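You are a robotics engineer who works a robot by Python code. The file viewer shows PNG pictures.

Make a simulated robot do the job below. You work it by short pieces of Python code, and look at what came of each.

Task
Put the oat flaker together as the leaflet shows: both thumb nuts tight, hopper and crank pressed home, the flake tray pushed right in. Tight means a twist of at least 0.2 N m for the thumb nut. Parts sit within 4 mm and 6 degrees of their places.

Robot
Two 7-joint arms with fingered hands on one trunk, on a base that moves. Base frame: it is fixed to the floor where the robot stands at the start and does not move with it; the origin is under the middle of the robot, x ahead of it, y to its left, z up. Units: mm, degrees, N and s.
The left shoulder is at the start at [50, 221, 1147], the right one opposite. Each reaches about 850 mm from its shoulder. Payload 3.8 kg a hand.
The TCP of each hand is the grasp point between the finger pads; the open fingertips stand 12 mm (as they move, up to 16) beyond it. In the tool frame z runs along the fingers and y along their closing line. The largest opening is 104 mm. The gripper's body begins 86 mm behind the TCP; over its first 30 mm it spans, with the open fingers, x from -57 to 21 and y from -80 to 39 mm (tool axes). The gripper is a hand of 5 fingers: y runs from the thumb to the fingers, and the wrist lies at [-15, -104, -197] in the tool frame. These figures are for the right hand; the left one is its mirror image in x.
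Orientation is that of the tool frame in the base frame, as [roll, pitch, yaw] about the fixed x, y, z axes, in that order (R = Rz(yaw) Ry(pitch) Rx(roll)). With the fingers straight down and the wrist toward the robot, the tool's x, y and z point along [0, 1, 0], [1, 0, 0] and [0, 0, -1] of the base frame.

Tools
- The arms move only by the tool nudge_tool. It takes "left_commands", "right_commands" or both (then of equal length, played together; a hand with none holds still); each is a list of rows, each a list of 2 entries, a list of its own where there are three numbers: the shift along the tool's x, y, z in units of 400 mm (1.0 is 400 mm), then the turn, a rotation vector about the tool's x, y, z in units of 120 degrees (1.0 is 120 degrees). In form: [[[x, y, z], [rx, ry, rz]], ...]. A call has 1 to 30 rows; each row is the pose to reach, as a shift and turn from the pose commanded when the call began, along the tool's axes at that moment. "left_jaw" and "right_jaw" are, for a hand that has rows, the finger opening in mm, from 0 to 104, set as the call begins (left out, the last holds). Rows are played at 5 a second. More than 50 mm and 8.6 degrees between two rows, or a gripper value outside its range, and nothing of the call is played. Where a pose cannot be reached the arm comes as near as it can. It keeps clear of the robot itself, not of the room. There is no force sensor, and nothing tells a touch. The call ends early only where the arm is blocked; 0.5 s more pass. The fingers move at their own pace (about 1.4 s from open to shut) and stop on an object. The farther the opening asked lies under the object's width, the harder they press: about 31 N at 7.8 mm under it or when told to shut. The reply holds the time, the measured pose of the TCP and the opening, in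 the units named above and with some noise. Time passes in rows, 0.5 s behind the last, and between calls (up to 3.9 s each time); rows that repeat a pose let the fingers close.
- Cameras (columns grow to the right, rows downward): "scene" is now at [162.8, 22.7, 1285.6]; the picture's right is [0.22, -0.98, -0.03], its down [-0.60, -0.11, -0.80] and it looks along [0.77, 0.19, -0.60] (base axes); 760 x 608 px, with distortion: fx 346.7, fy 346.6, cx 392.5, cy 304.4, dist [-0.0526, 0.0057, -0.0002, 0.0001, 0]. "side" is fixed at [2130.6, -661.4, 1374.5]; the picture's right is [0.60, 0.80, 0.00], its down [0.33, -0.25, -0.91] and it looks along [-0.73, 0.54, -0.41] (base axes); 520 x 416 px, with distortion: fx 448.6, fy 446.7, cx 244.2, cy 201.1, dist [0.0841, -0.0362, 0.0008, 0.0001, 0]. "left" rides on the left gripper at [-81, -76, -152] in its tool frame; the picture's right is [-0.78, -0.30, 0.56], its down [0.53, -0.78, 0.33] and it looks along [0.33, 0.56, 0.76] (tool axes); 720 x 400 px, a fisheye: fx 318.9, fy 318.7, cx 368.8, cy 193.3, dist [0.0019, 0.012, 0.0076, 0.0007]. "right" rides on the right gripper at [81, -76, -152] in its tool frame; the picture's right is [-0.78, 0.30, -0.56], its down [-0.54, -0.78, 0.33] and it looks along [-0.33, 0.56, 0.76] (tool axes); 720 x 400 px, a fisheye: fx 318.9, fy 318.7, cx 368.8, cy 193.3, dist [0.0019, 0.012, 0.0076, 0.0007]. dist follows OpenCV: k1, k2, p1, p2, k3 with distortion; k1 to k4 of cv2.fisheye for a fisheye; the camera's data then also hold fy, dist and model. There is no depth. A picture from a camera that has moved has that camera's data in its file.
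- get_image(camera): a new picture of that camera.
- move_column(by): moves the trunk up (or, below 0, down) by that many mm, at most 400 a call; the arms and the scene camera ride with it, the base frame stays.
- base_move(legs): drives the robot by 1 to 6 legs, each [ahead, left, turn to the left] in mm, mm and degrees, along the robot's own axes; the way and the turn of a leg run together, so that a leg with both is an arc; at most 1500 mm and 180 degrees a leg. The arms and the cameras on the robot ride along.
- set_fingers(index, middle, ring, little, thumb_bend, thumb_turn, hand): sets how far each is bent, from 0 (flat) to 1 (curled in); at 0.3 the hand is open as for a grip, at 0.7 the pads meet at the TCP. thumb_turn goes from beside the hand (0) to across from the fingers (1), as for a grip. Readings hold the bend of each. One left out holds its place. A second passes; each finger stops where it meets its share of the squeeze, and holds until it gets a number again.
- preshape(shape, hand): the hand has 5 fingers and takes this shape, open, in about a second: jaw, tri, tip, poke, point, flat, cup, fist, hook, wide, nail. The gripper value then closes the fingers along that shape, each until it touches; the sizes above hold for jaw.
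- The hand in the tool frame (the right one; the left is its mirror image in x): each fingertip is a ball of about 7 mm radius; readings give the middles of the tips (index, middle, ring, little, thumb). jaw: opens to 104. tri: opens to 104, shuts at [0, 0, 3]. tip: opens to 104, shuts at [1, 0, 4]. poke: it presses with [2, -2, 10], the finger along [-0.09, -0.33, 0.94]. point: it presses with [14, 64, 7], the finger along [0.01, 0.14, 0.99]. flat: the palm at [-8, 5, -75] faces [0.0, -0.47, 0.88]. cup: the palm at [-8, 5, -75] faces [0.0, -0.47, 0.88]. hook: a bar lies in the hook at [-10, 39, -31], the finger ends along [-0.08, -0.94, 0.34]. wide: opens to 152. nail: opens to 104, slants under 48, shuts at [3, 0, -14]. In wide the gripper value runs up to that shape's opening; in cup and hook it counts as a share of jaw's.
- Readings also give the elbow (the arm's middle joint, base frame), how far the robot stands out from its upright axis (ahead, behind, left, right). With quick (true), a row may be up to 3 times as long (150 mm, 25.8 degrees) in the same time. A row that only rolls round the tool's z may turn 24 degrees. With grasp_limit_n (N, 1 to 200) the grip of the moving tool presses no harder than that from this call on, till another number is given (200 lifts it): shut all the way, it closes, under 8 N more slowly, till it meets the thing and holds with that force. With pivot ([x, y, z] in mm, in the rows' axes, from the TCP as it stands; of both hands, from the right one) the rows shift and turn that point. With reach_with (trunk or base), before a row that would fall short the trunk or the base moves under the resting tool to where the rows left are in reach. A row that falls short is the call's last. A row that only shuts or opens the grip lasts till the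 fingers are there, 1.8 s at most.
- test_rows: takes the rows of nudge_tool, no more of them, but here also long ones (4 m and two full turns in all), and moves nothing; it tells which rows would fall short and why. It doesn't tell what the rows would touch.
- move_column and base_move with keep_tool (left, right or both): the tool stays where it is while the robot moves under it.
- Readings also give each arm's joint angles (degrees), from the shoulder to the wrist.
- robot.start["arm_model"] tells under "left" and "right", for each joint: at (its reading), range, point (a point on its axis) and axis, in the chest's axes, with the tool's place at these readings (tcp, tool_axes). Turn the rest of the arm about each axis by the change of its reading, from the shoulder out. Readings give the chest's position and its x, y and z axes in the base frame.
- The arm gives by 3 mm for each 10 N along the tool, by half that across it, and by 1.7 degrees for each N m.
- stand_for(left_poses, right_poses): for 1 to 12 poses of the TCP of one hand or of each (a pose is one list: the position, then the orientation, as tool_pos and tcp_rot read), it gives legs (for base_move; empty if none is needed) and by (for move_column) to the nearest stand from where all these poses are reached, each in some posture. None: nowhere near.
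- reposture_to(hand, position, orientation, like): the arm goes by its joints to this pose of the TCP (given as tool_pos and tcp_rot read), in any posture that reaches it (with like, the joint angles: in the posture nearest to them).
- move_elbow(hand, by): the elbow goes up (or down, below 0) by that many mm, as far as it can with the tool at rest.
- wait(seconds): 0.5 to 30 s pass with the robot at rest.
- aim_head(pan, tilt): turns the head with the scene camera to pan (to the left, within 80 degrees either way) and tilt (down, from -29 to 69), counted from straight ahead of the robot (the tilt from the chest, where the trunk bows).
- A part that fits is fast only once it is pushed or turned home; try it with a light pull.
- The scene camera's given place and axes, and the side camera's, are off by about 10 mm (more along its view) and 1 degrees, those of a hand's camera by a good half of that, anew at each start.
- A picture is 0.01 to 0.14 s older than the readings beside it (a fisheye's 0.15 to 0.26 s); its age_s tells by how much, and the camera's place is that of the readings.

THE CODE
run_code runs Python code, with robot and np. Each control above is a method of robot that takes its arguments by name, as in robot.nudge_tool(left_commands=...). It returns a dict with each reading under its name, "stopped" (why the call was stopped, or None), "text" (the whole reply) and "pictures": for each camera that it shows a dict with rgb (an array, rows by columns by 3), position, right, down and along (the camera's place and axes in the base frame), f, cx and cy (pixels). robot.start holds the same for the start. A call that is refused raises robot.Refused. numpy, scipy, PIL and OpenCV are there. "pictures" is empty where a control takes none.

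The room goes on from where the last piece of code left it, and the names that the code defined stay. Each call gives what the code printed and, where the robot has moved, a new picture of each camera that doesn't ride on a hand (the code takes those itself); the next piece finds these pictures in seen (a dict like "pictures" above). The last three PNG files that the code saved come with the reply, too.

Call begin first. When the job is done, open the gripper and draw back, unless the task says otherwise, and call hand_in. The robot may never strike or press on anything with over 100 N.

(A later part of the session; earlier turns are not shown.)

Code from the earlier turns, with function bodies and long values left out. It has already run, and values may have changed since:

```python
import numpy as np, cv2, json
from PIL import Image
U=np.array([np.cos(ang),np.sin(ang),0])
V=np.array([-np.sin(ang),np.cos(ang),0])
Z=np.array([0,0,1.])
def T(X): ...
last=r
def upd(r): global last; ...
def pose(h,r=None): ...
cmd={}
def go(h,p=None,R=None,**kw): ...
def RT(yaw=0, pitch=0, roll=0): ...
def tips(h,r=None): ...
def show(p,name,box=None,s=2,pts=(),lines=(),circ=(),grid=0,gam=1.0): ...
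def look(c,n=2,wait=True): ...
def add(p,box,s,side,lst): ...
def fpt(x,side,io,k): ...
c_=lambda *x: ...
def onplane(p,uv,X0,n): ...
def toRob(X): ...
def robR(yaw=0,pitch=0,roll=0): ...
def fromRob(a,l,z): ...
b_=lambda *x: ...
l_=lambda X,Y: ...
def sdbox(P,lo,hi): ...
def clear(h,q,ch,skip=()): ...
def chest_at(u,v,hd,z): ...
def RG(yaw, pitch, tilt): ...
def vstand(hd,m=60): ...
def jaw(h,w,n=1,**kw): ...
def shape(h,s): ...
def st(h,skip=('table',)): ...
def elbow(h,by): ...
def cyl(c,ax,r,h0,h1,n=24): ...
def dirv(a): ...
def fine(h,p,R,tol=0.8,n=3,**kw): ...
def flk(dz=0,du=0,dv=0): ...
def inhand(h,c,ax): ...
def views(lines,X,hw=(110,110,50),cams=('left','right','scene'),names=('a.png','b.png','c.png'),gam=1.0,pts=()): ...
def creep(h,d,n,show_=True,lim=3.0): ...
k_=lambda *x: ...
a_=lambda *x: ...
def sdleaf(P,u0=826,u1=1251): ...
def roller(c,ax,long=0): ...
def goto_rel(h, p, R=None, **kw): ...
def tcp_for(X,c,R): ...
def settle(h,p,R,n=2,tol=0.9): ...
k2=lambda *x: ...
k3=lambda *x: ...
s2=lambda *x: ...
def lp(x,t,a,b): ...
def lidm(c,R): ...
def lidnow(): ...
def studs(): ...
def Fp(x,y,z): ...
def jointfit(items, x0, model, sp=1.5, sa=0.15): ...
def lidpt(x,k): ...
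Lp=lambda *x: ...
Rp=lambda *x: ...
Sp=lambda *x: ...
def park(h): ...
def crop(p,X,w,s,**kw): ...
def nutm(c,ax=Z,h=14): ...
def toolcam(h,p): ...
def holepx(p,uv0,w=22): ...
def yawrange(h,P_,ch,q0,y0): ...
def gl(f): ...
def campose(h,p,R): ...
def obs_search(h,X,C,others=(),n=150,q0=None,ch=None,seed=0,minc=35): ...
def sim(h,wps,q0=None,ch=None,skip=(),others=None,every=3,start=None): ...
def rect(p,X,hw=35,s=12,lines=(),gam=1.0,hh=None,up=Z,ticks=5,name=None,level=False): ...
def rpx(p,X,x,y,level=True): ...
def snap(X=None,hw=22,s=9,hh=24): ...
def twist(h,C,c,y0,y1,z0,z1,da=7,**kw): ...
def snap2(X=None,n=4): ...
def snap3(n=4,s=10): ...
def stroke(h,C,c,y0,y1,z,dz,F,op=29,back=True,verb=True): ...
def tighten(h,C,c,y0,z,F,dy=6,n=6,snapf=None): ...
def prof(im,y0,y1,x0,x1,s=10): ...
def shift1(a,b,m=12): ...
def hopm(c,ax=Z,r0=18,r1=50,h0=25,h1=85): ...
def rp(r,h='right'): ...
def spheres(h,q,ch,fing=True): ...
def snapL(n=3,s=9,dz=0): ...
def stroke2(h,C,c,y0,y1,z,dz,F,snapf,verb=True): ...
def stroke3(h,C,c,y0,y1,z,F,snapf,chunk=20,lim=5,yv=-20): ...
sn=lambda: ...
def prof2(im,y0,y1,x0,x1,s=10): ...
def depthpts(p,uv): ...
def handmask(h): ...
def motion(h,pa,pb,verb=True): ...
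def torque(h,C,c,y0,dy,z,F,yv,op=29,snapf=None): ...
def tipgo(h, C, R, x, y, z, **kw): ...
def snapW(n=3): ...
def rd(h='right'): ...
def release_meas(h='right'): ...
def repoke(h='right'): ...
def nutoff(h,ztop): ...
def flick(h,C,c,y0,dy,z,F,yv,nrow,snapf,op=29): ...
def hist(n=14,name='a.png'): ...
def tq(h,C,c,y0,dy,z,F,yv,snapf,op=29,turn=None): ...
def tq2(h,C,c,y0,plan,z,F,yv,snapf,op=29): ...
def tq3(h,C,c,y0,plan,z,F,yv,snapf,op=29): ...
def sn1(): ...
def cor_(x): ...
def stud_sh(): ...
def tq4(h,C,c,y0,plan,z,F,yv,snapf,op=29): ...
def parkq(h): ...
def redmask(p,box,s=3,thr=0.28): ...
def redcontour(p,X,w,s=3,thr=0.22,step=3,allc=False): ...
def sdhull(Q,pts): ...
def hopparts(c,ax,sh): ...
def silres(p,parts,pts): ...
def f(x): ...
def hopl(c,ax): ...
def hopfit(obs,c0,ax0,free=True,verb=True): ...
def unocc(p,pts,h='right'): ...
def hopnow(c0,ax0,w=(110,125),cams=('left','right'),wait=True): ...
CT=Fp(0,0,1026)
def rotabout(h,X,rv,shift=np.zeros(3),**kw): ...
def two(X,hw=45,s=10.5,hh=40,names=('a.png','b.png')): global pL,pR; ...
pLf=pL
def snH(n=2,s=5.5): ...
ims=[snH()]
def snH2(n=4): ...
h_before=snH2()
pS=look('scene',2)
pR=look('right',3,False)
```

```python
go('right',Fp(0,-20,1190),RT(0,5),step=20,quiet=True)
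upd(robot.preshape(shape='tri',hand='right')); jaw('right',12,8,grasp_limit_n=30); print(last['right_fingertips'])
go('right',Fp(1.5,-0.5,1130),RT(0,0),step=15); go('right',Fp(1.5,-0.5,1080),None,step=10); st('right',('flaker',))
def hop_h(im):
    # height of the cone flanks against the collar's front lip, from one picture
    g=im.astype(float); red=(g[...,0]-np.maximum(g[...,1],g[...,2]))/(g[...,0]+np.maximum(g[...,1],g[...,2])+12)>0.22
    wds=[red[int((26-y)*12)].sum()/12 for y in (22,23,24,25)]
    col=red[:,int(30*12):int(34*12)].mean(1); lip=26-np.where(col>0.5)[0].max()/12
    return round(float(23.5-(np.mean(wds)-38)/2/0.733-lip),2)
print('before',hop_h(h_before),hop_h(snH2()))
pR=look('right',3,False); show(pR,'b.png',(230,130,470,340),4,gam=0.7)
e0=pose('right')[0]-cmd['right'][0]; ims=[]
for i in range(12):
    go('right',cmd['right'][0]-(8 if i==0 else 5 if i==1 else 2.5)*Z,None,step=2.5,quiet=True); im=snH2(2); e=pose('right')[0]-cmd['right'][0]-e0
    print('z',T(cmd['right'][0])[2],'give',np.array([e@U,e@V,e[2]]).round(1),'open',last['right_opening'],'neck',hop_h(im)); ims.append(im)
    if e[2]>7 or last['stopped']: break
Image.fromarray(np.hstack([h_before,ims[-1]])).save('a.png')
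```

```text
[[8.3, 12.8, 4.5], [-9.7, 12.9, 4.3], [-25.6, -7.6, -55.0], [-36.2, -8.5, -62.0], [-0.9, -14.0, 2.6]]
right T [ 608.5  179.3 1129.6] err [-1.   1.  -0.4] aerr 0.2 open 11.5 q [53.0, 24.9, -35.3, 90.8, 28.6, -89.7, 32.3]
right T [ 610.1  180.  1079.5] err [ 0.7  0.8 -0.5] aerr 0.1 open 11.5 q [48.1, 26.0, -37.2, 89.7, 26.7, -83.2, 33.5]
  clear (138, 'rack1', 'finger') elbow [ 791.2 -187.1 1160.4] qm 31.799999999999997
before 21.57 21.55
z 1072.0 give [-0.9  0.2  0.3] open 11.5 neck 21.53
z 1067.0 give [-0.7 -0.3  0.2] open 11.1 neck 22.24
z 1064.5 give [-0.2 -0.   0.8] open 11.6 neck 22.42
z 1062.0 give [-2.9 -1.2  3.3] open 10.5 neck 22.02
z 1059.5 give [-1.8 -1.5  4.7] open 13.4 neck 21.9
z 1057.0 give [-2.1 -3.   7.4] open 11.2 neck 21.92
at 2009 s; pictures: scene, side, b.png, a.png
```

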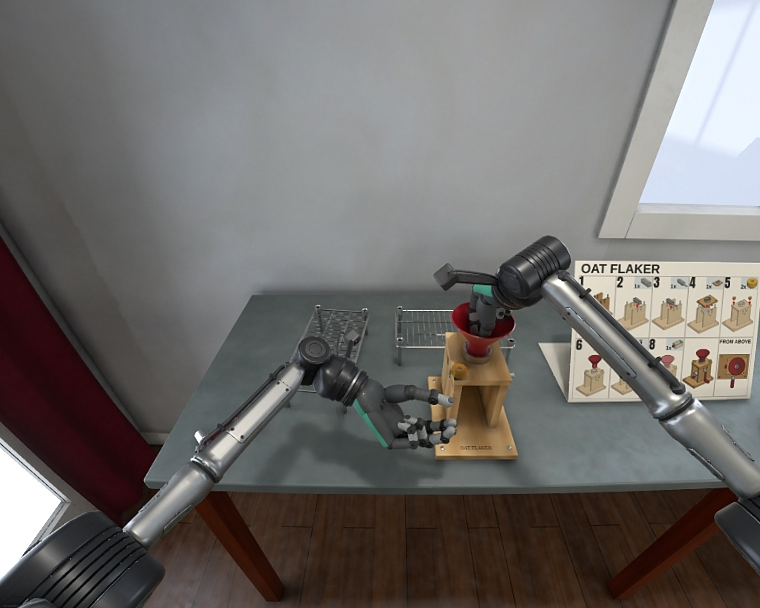

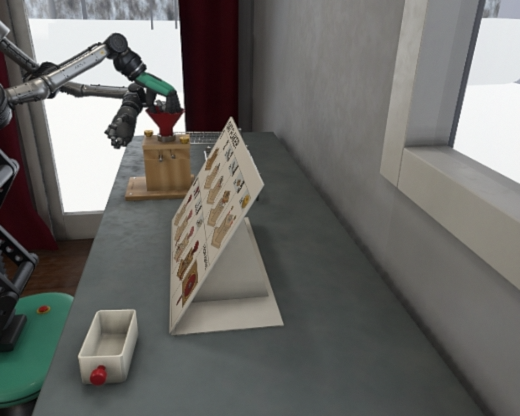

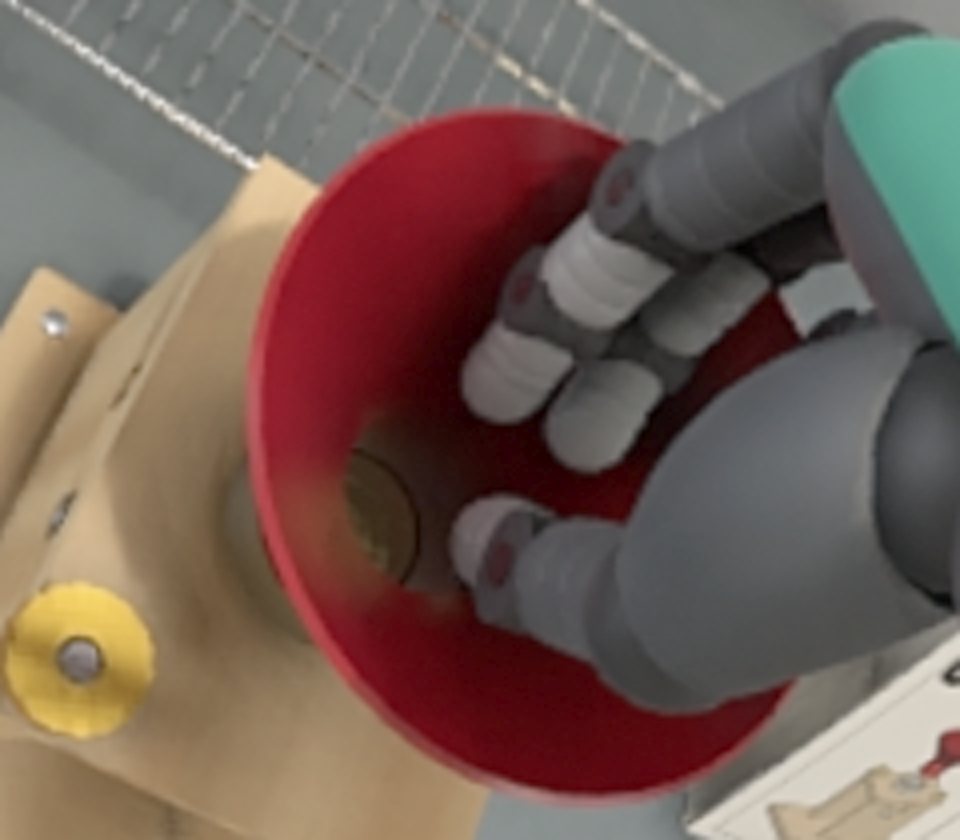

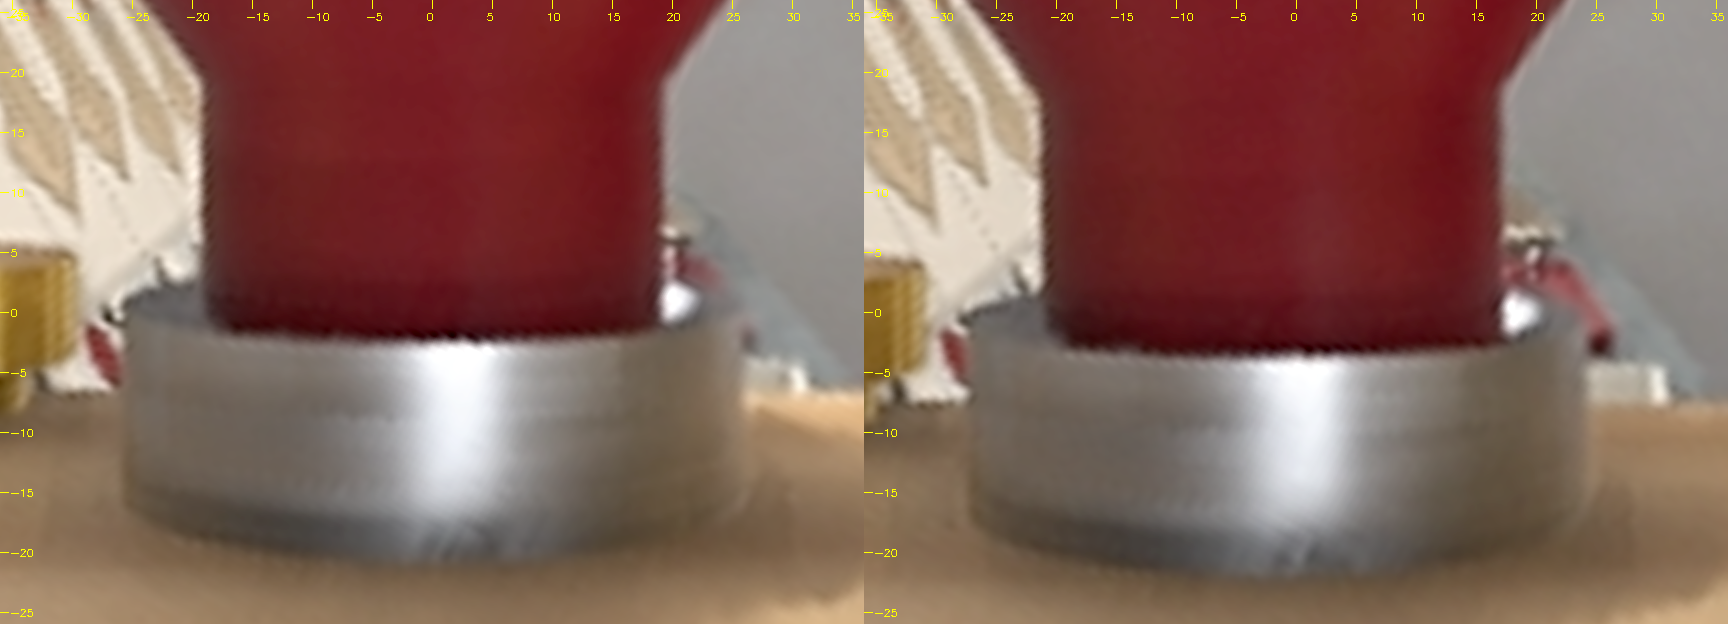

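```python
for i in range(5):
    go('right',cmd['right'][0]-2*Z-0.5*V,None,step=2,quiet=True); im=snH2(2); e=pose('right')[0]-cmd['right'][0]-e0
    print('z',T(cmd['right'][0])[2],'give',np.array([e@U,e@V,e[2]]).round(1),'open',last['right_opening'],'neck',hop_h(im),np.array(last['right_fingertips'])[[0,1,4]].tolist()); ims.append(im)
    if e[2]>14 or last['stopped']: break
Image.fromarray(np.hstack([h_before,ims[-1]])).save('a.png')
pR=look('right',3,False); show(pR,'b.png',(230,130,470,340),4,gam=0.7)
```

```text
z 1055.0 give [-2.2 -1.3  8.7] open 10.0 neck 21.92 [[8.3, 12.8, 4.5], [-9.2, 11.8, 4.3], [0.2, -13.3, 3.6]]
z 1053.0 give [-1.9 -0.5 10.5] open 12.7 neck 21.89 [[8.3, 12.8, 4.5], [-9.2, 11.8, 4.3], [0.0, -14.5, 3.2]]
z 1051.0 give [-2.3 -0.2 12.4] open 11.3 neck 21.97 [[8.3, 12.8, 4.5], [-9.1, 13.1, 4.0], [-0.1, -12.8, 3.3]]
z 1049.0 give [-1.9 -0.5 15.1] open 11.1 neck 22.08 [[8.3, 12.8, 4.5], [-8.7, 11.4, 3.4], [-0.1, -12.8, 3.3]]
at 2014 s; pictures: scene, side, a.png, b.png
```

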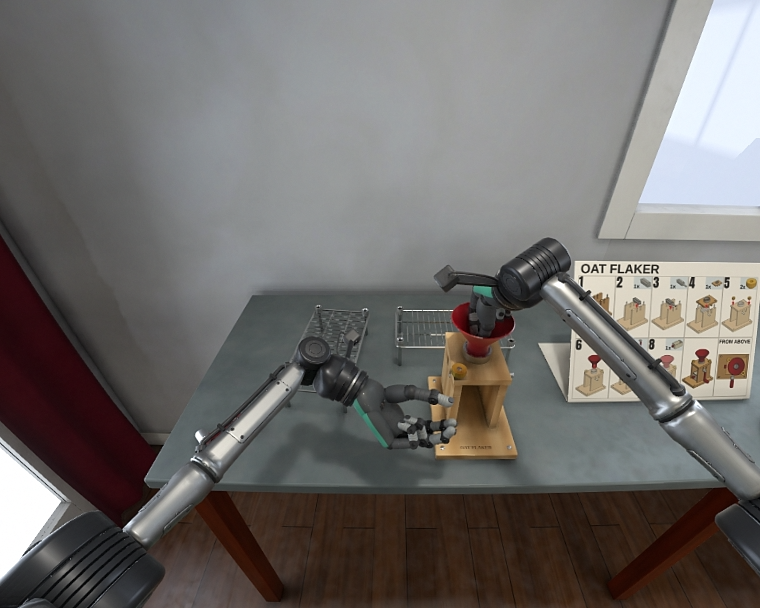

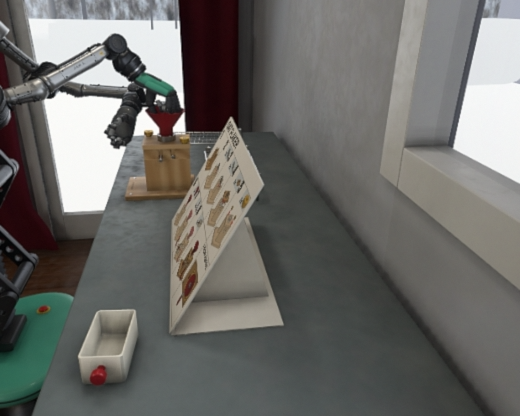

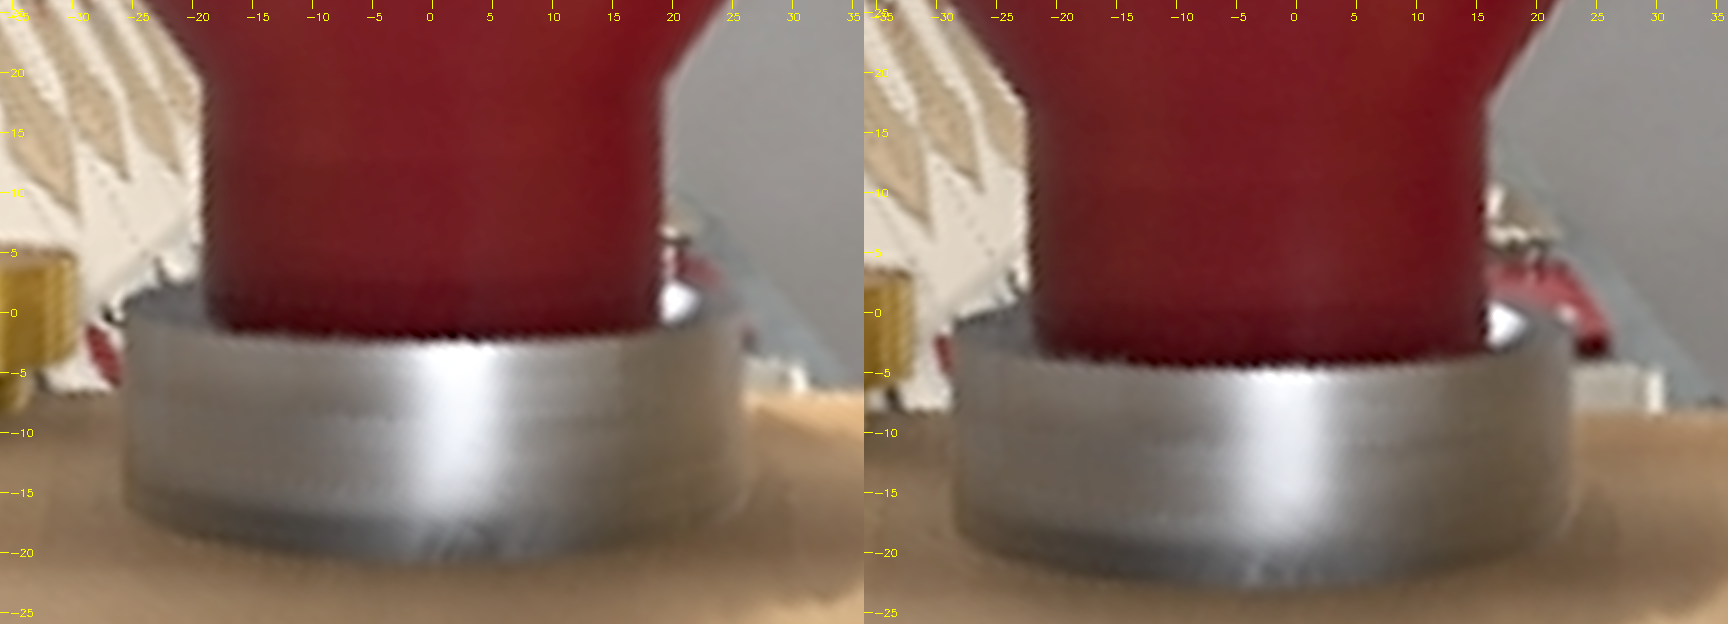

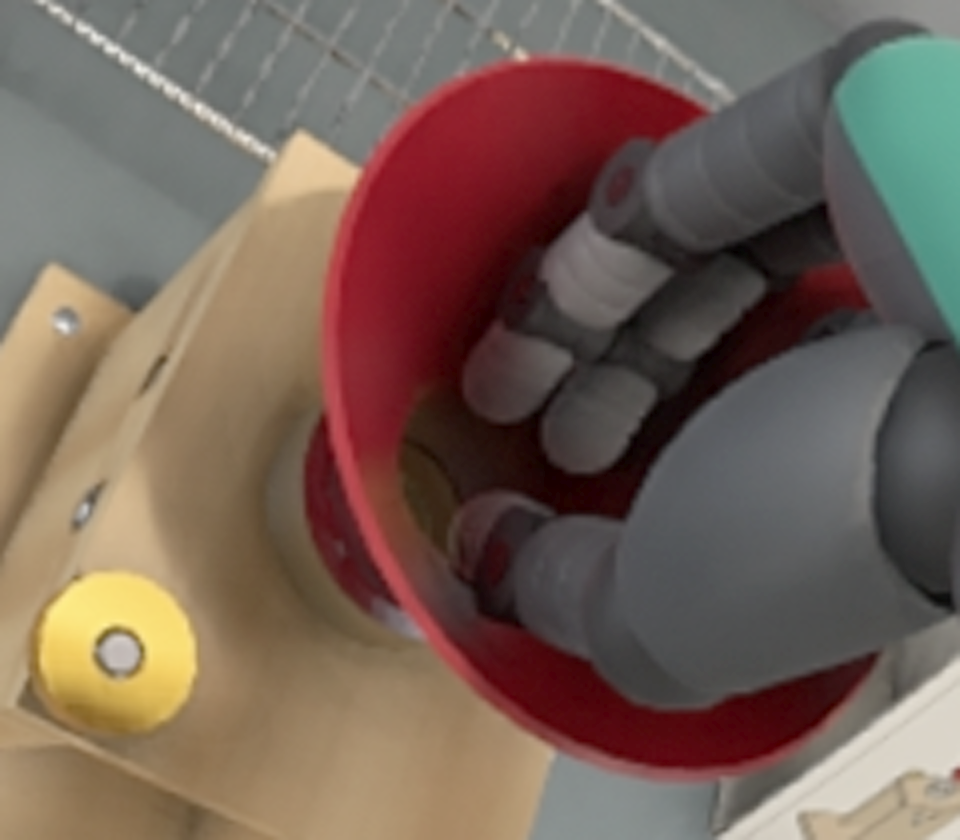

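```python
print(last['right_fingertips'])
go('right',Fp(1.5,-0.5,1075),None,step=5); im0=snH2(); print('neck',hop_h(im0))
go('right',Fp(1.5,-0.5,1112),None,step=10,quiet=True); jaw('right',56,6); print(last['right_fingertips'])
go('right',Fp(1.0,-1.0,1098),None,step=5); e0=pose('right')[0]-cmd['right'][0]
for i in range(12):
    go('right',cmd['right'][0]-2.5*Z,None,step=2.5,quiet=True); im=snH2(2); e=pose('right')[0]-cmd['right'][0]-e0
    print('z',T(cmd['right'][0])[2],'give',np.array([e@U,e@V,e[2]]).round(1),'open',last['right_opening'],'neck',hop_h(im),np.array(last['right_fingertips'])[[0,1,4]].round().tolist())
    if e[2]>9 or last['stopped']: break
Image.fromarray(np.hstack([im0,im])).save('a.png')
pR=look('right',3,False); show(pR,'b.png',(230,130,470,340),4,gam=0.7)
pS=look('scene',3,False); Image.fromarray(crop(pS,Fp(0,0,1090),50,9,gam=0.7)).save('c.png')
```

```text
[[8.3, 12.8, 4.5], [-8.7, 11.4, 3.4], [-25.6, -7.6, -55.0], [-36.2, -8.5, -62.0], [-0.1, -12.8, 3.3]]
right T [ 610.3  179.5 1074.2] err [ 0.7  0.3 -0.8] aerr 0.4 open 11.6 q [47.5, 25.8, -37.1, 89.6, 26.2, -82.7, 33.4]
neck 21.8
[[9.4, 34.6, 4.0], [-9.0, 34.9, 3.6], [-25.6, -7.6, -55.0], [-36.2, -8.5, -62.0], [-0.1, -35.8, 3.3]]
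right T [ 607.9  179.1 1095.9] err [-0.9  1.3 -2.1] aerr 0.3 open 53.5 q [49.3, 25.4, -36.2, 90.5, 26.9, -85.7, 33.0]
z 1095.5 give [ 1.3  0.6 -0.4] open 53.5 neck 21.7 [[9.0, 35.0, 4.0], [-9.0, 35.0, 4.0], [-0.0, -36.0, 3.0]]
z 1093.0 give [ 0.2 -0.2  1.4] open 53.5 neck 21.7 [[9.0, 35.0, 4.0], [-9.0, 35.0, 4.0], [-0.0, -36.0, 3.0]]
z 1090.5 give [0.1 0.4 3.1] open 55.0 neck 21.81 [[9.0, 35.0, 4.0], [-9.0, 35.0, 4.0], [-0.0, -35.0, 2.0]]
z 1088.0 give [0.3 0.4 5.4] open 55.0 neck 21.79 [[9.0, 35.0, 4.0], [-8.0, 35.0, 4.0], [-0.0, -35.0, 2.0]]
z 1085.5 give [ 0.2 -0.9  7.6] open 55.6 neck 21.78 [[9.0, 35.0, 4.0], [-9.0, 34.0, 4.0], [-0.0, -35.0, 2.0]]
z 1083.0 give [ 0.5 -1.   9.8] open 55.3 neck 21.88 [[9.0, 35.0, 4.0], [-9.0, 36.0, 4.0], [-0.0, -35.0, 2.0]]
[431, 270, 531, 370] 9
at 2026 s; pictures: scene, side, a.png, b.png, c.png
```

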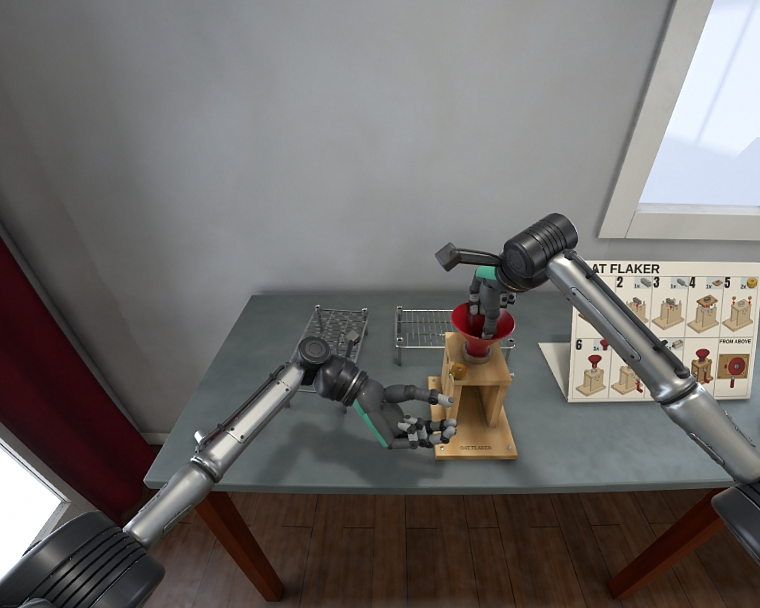

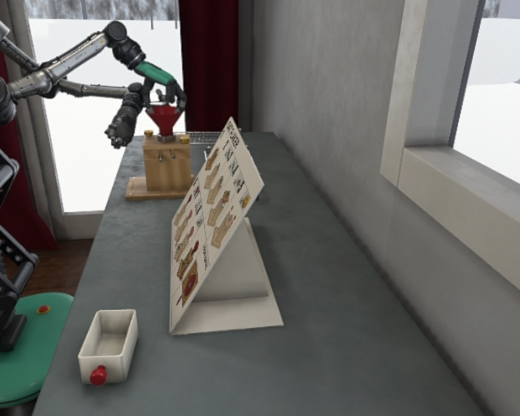

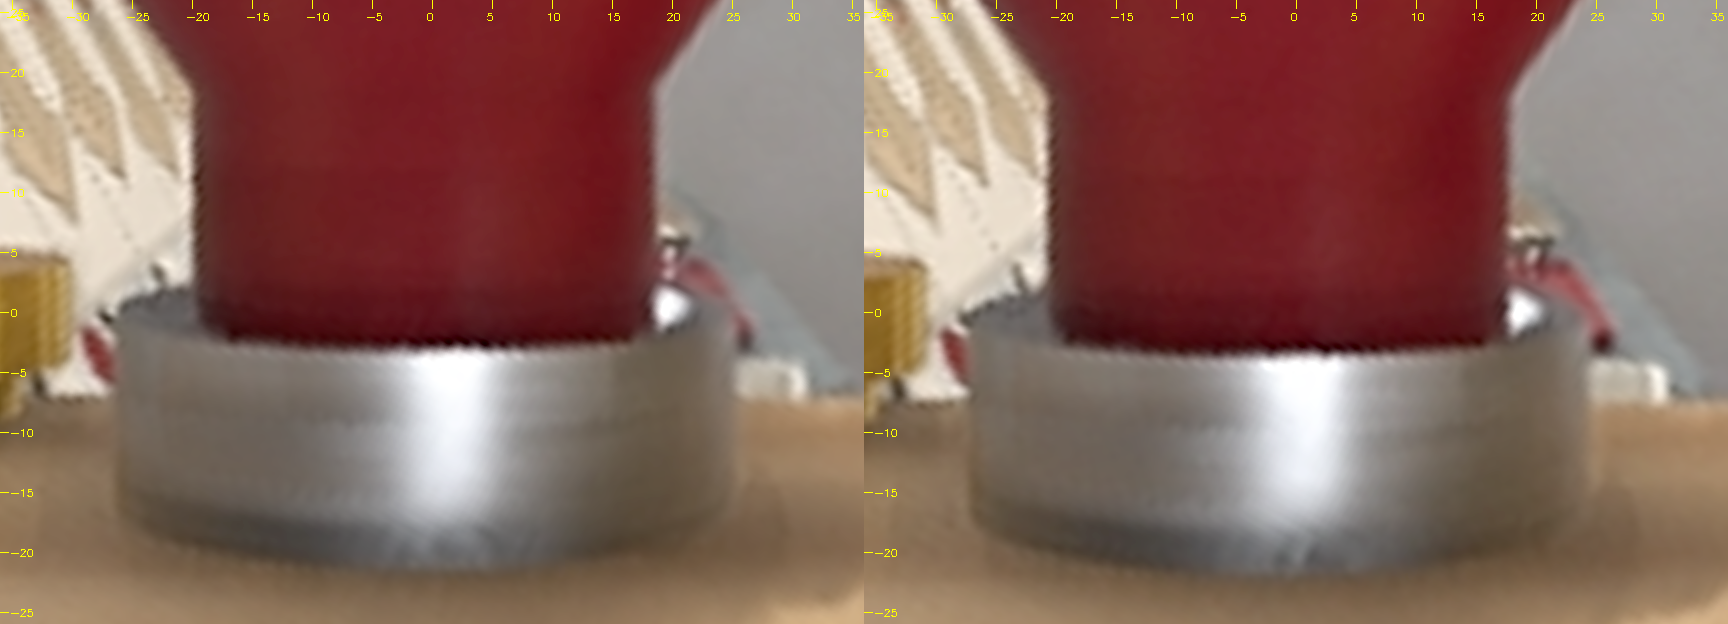

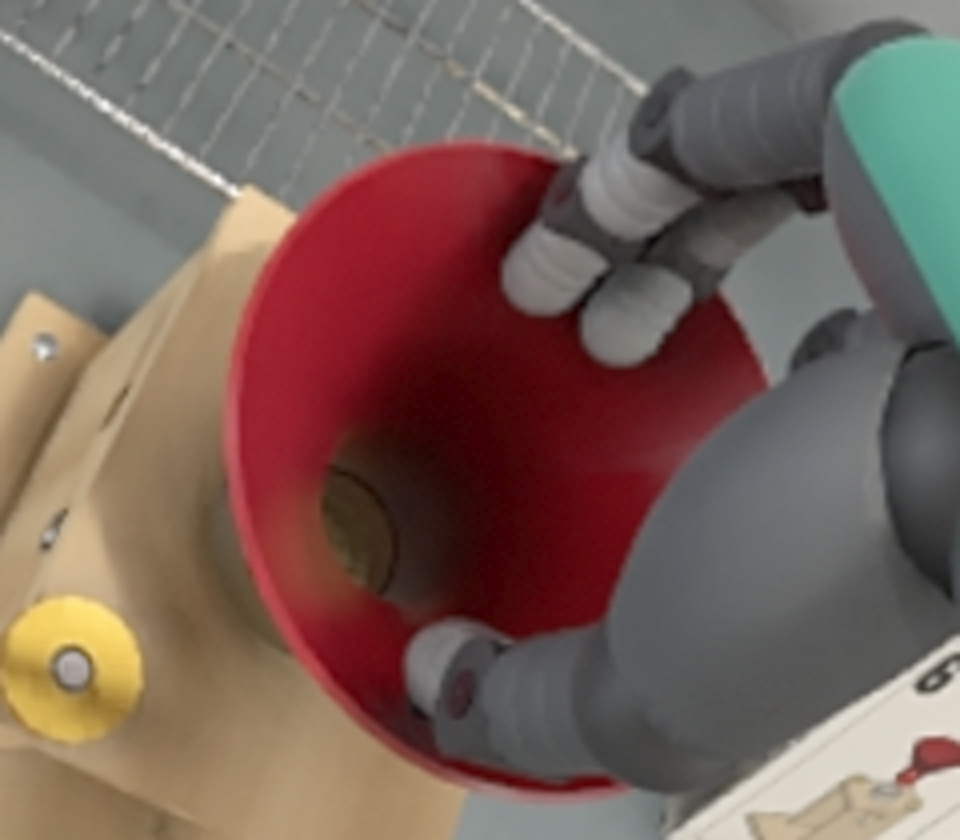

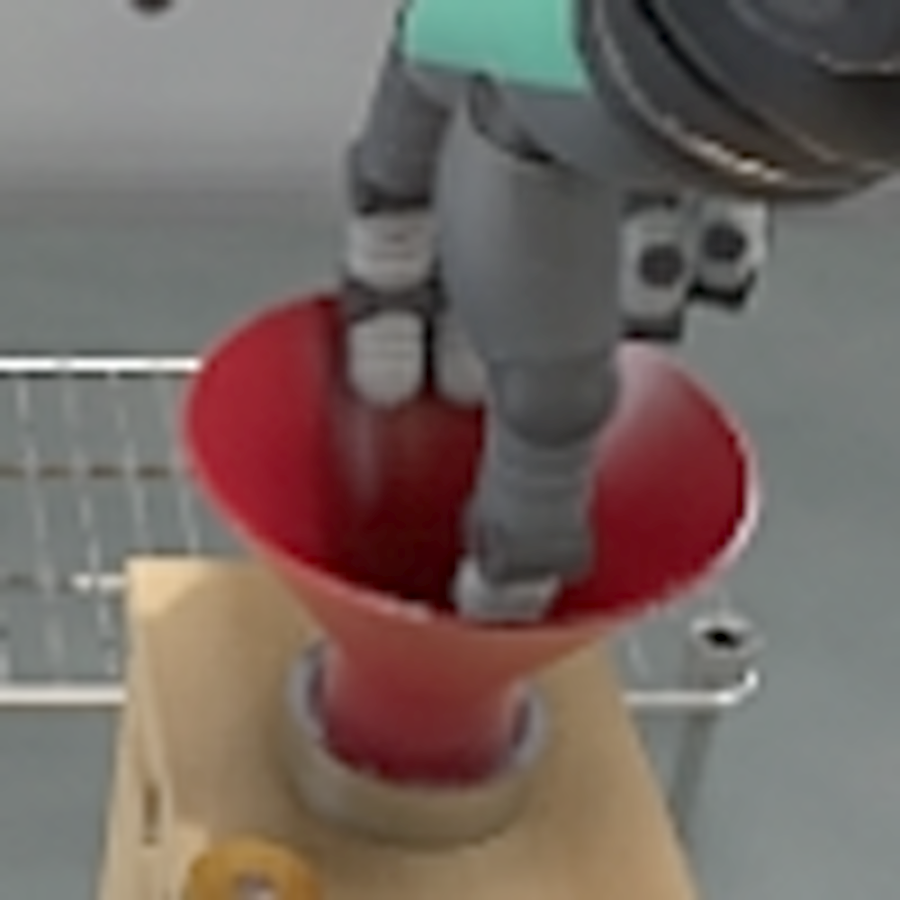

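```python
print(pose('right'), cmd['right'])
print(T(pose('right')[0]), T(cmd['right'][0]))
import inspect
p=look('left'); show(p,'l.png')
p=look('right'); show(p,'r.png')
p=look('scene'); show(p,'s.png')
```

```text
(array([1020.3, -109.1, 1090.7]), array([[-0.9,  0.5,  0. ],
       [ 0.5,  0.9,  0. ],
       [-0. ,  0. , -1. ]])) (array([1021.2, -109.3, 1083. ]), array([[-0.9,  0.5,  0. ],
       [ 0.5,  0.9,  0. ],
       [ 0. ,  0. , -1. ]]))
[ 608.5  178.2 1090.7] [ 609.4  178.4 1083. ]
at 2028 s; pictures: scene, side, l.png, r.png, s.png
```

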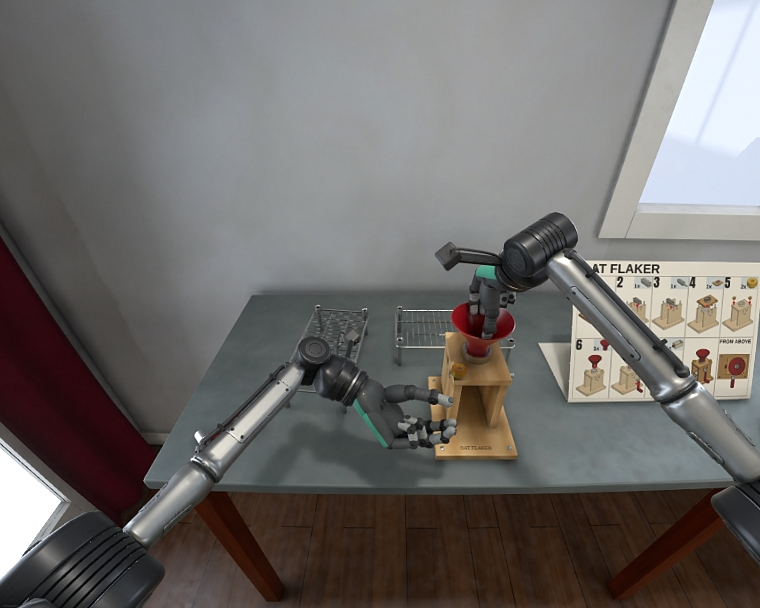

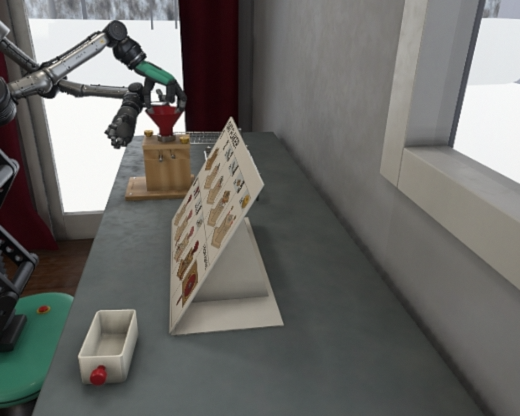

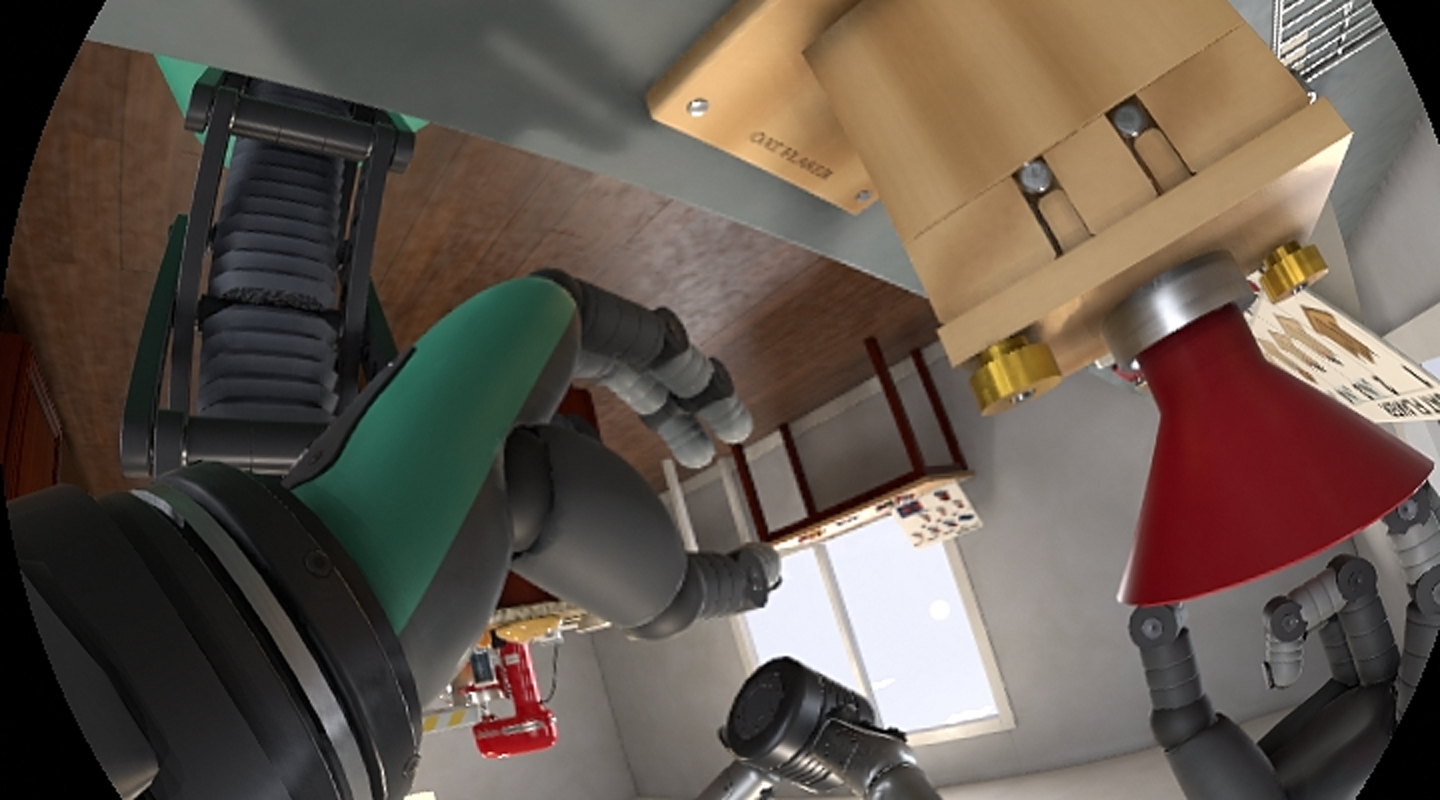

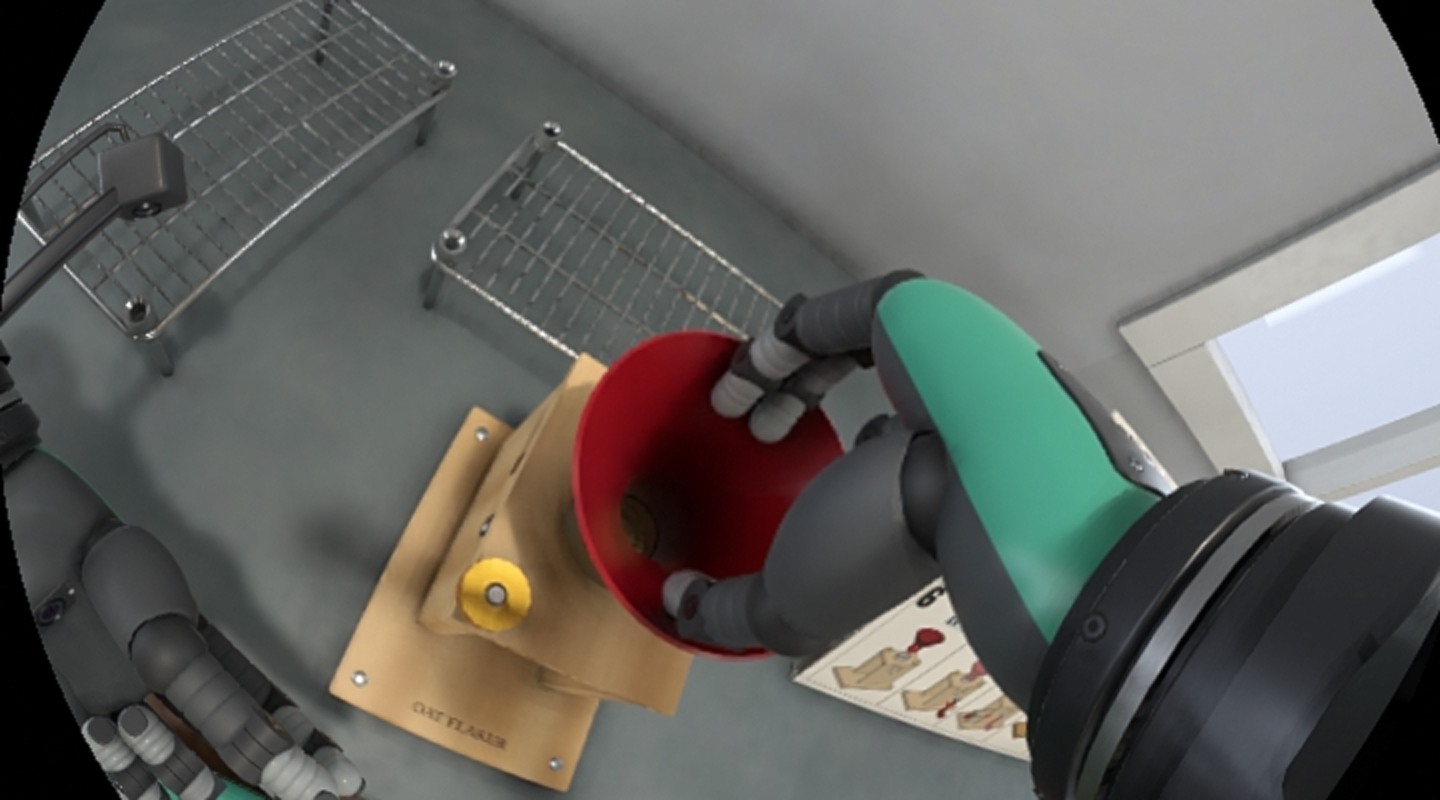

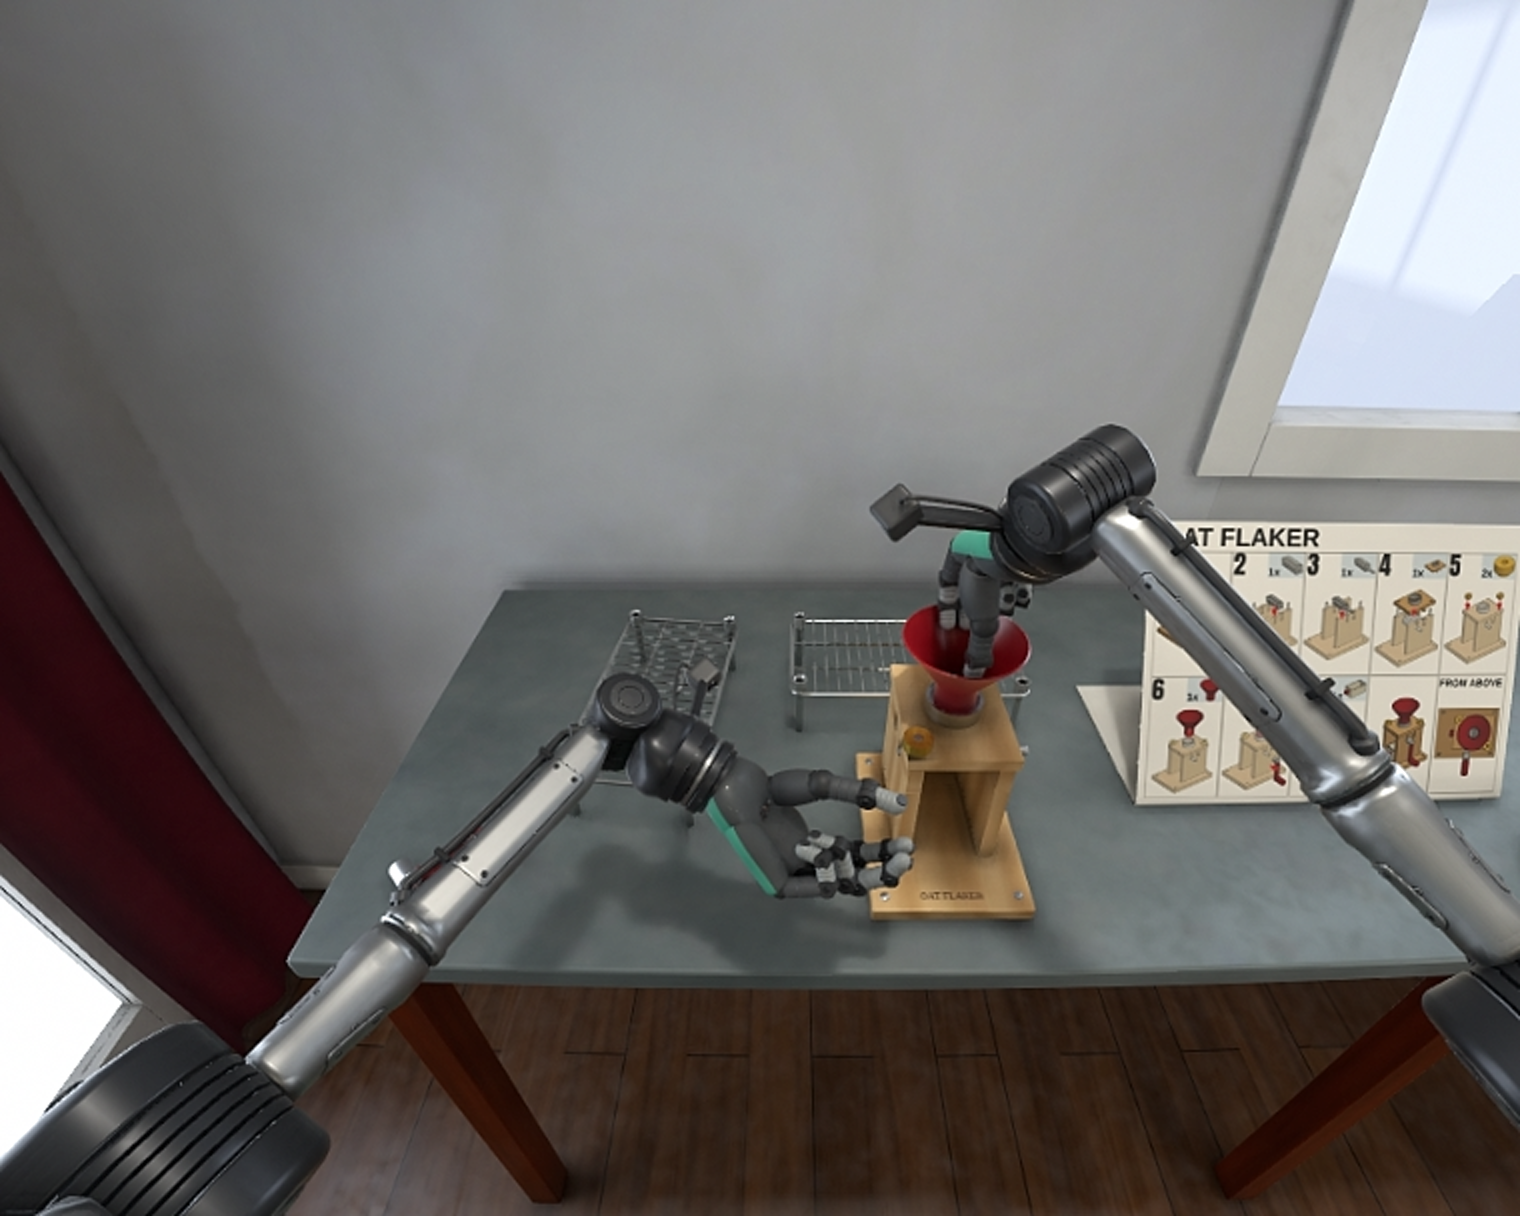

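```python
print(hop_h(snH2()))
for z in (1080,1077.5):
    go('right',Fp(1,-1,z),RT(0,0),quiet=True)
    print(z, T(pose('right')[0]), hop_h(snH2()), tips('right') if False else '')
go('right',Fp(1,-1,1100),RT(0,0),quiet=True)
print(T(pose('right')[0]), hop_h(snH2()))
go('right',Fp(1,-1,1150),RT(0,0),quiet=True)
print(T(pose('right')[0]), hop_h(snH2()))
p=look('left'); show(p,'l.png')
p=look('right'); show(p,'r.png')
```

```text
21.82
1080 [ 608.1  178.  1090.6] 21.73 
1077.5 [ 606.7  178.8 1080.4] 21.79 
[ 607.1  179.7 1099.6] 21.89
[ 605.8  178.7 1147.1] 21.7
at 2035 s; pictures: scene, side, l.png, r.png
```

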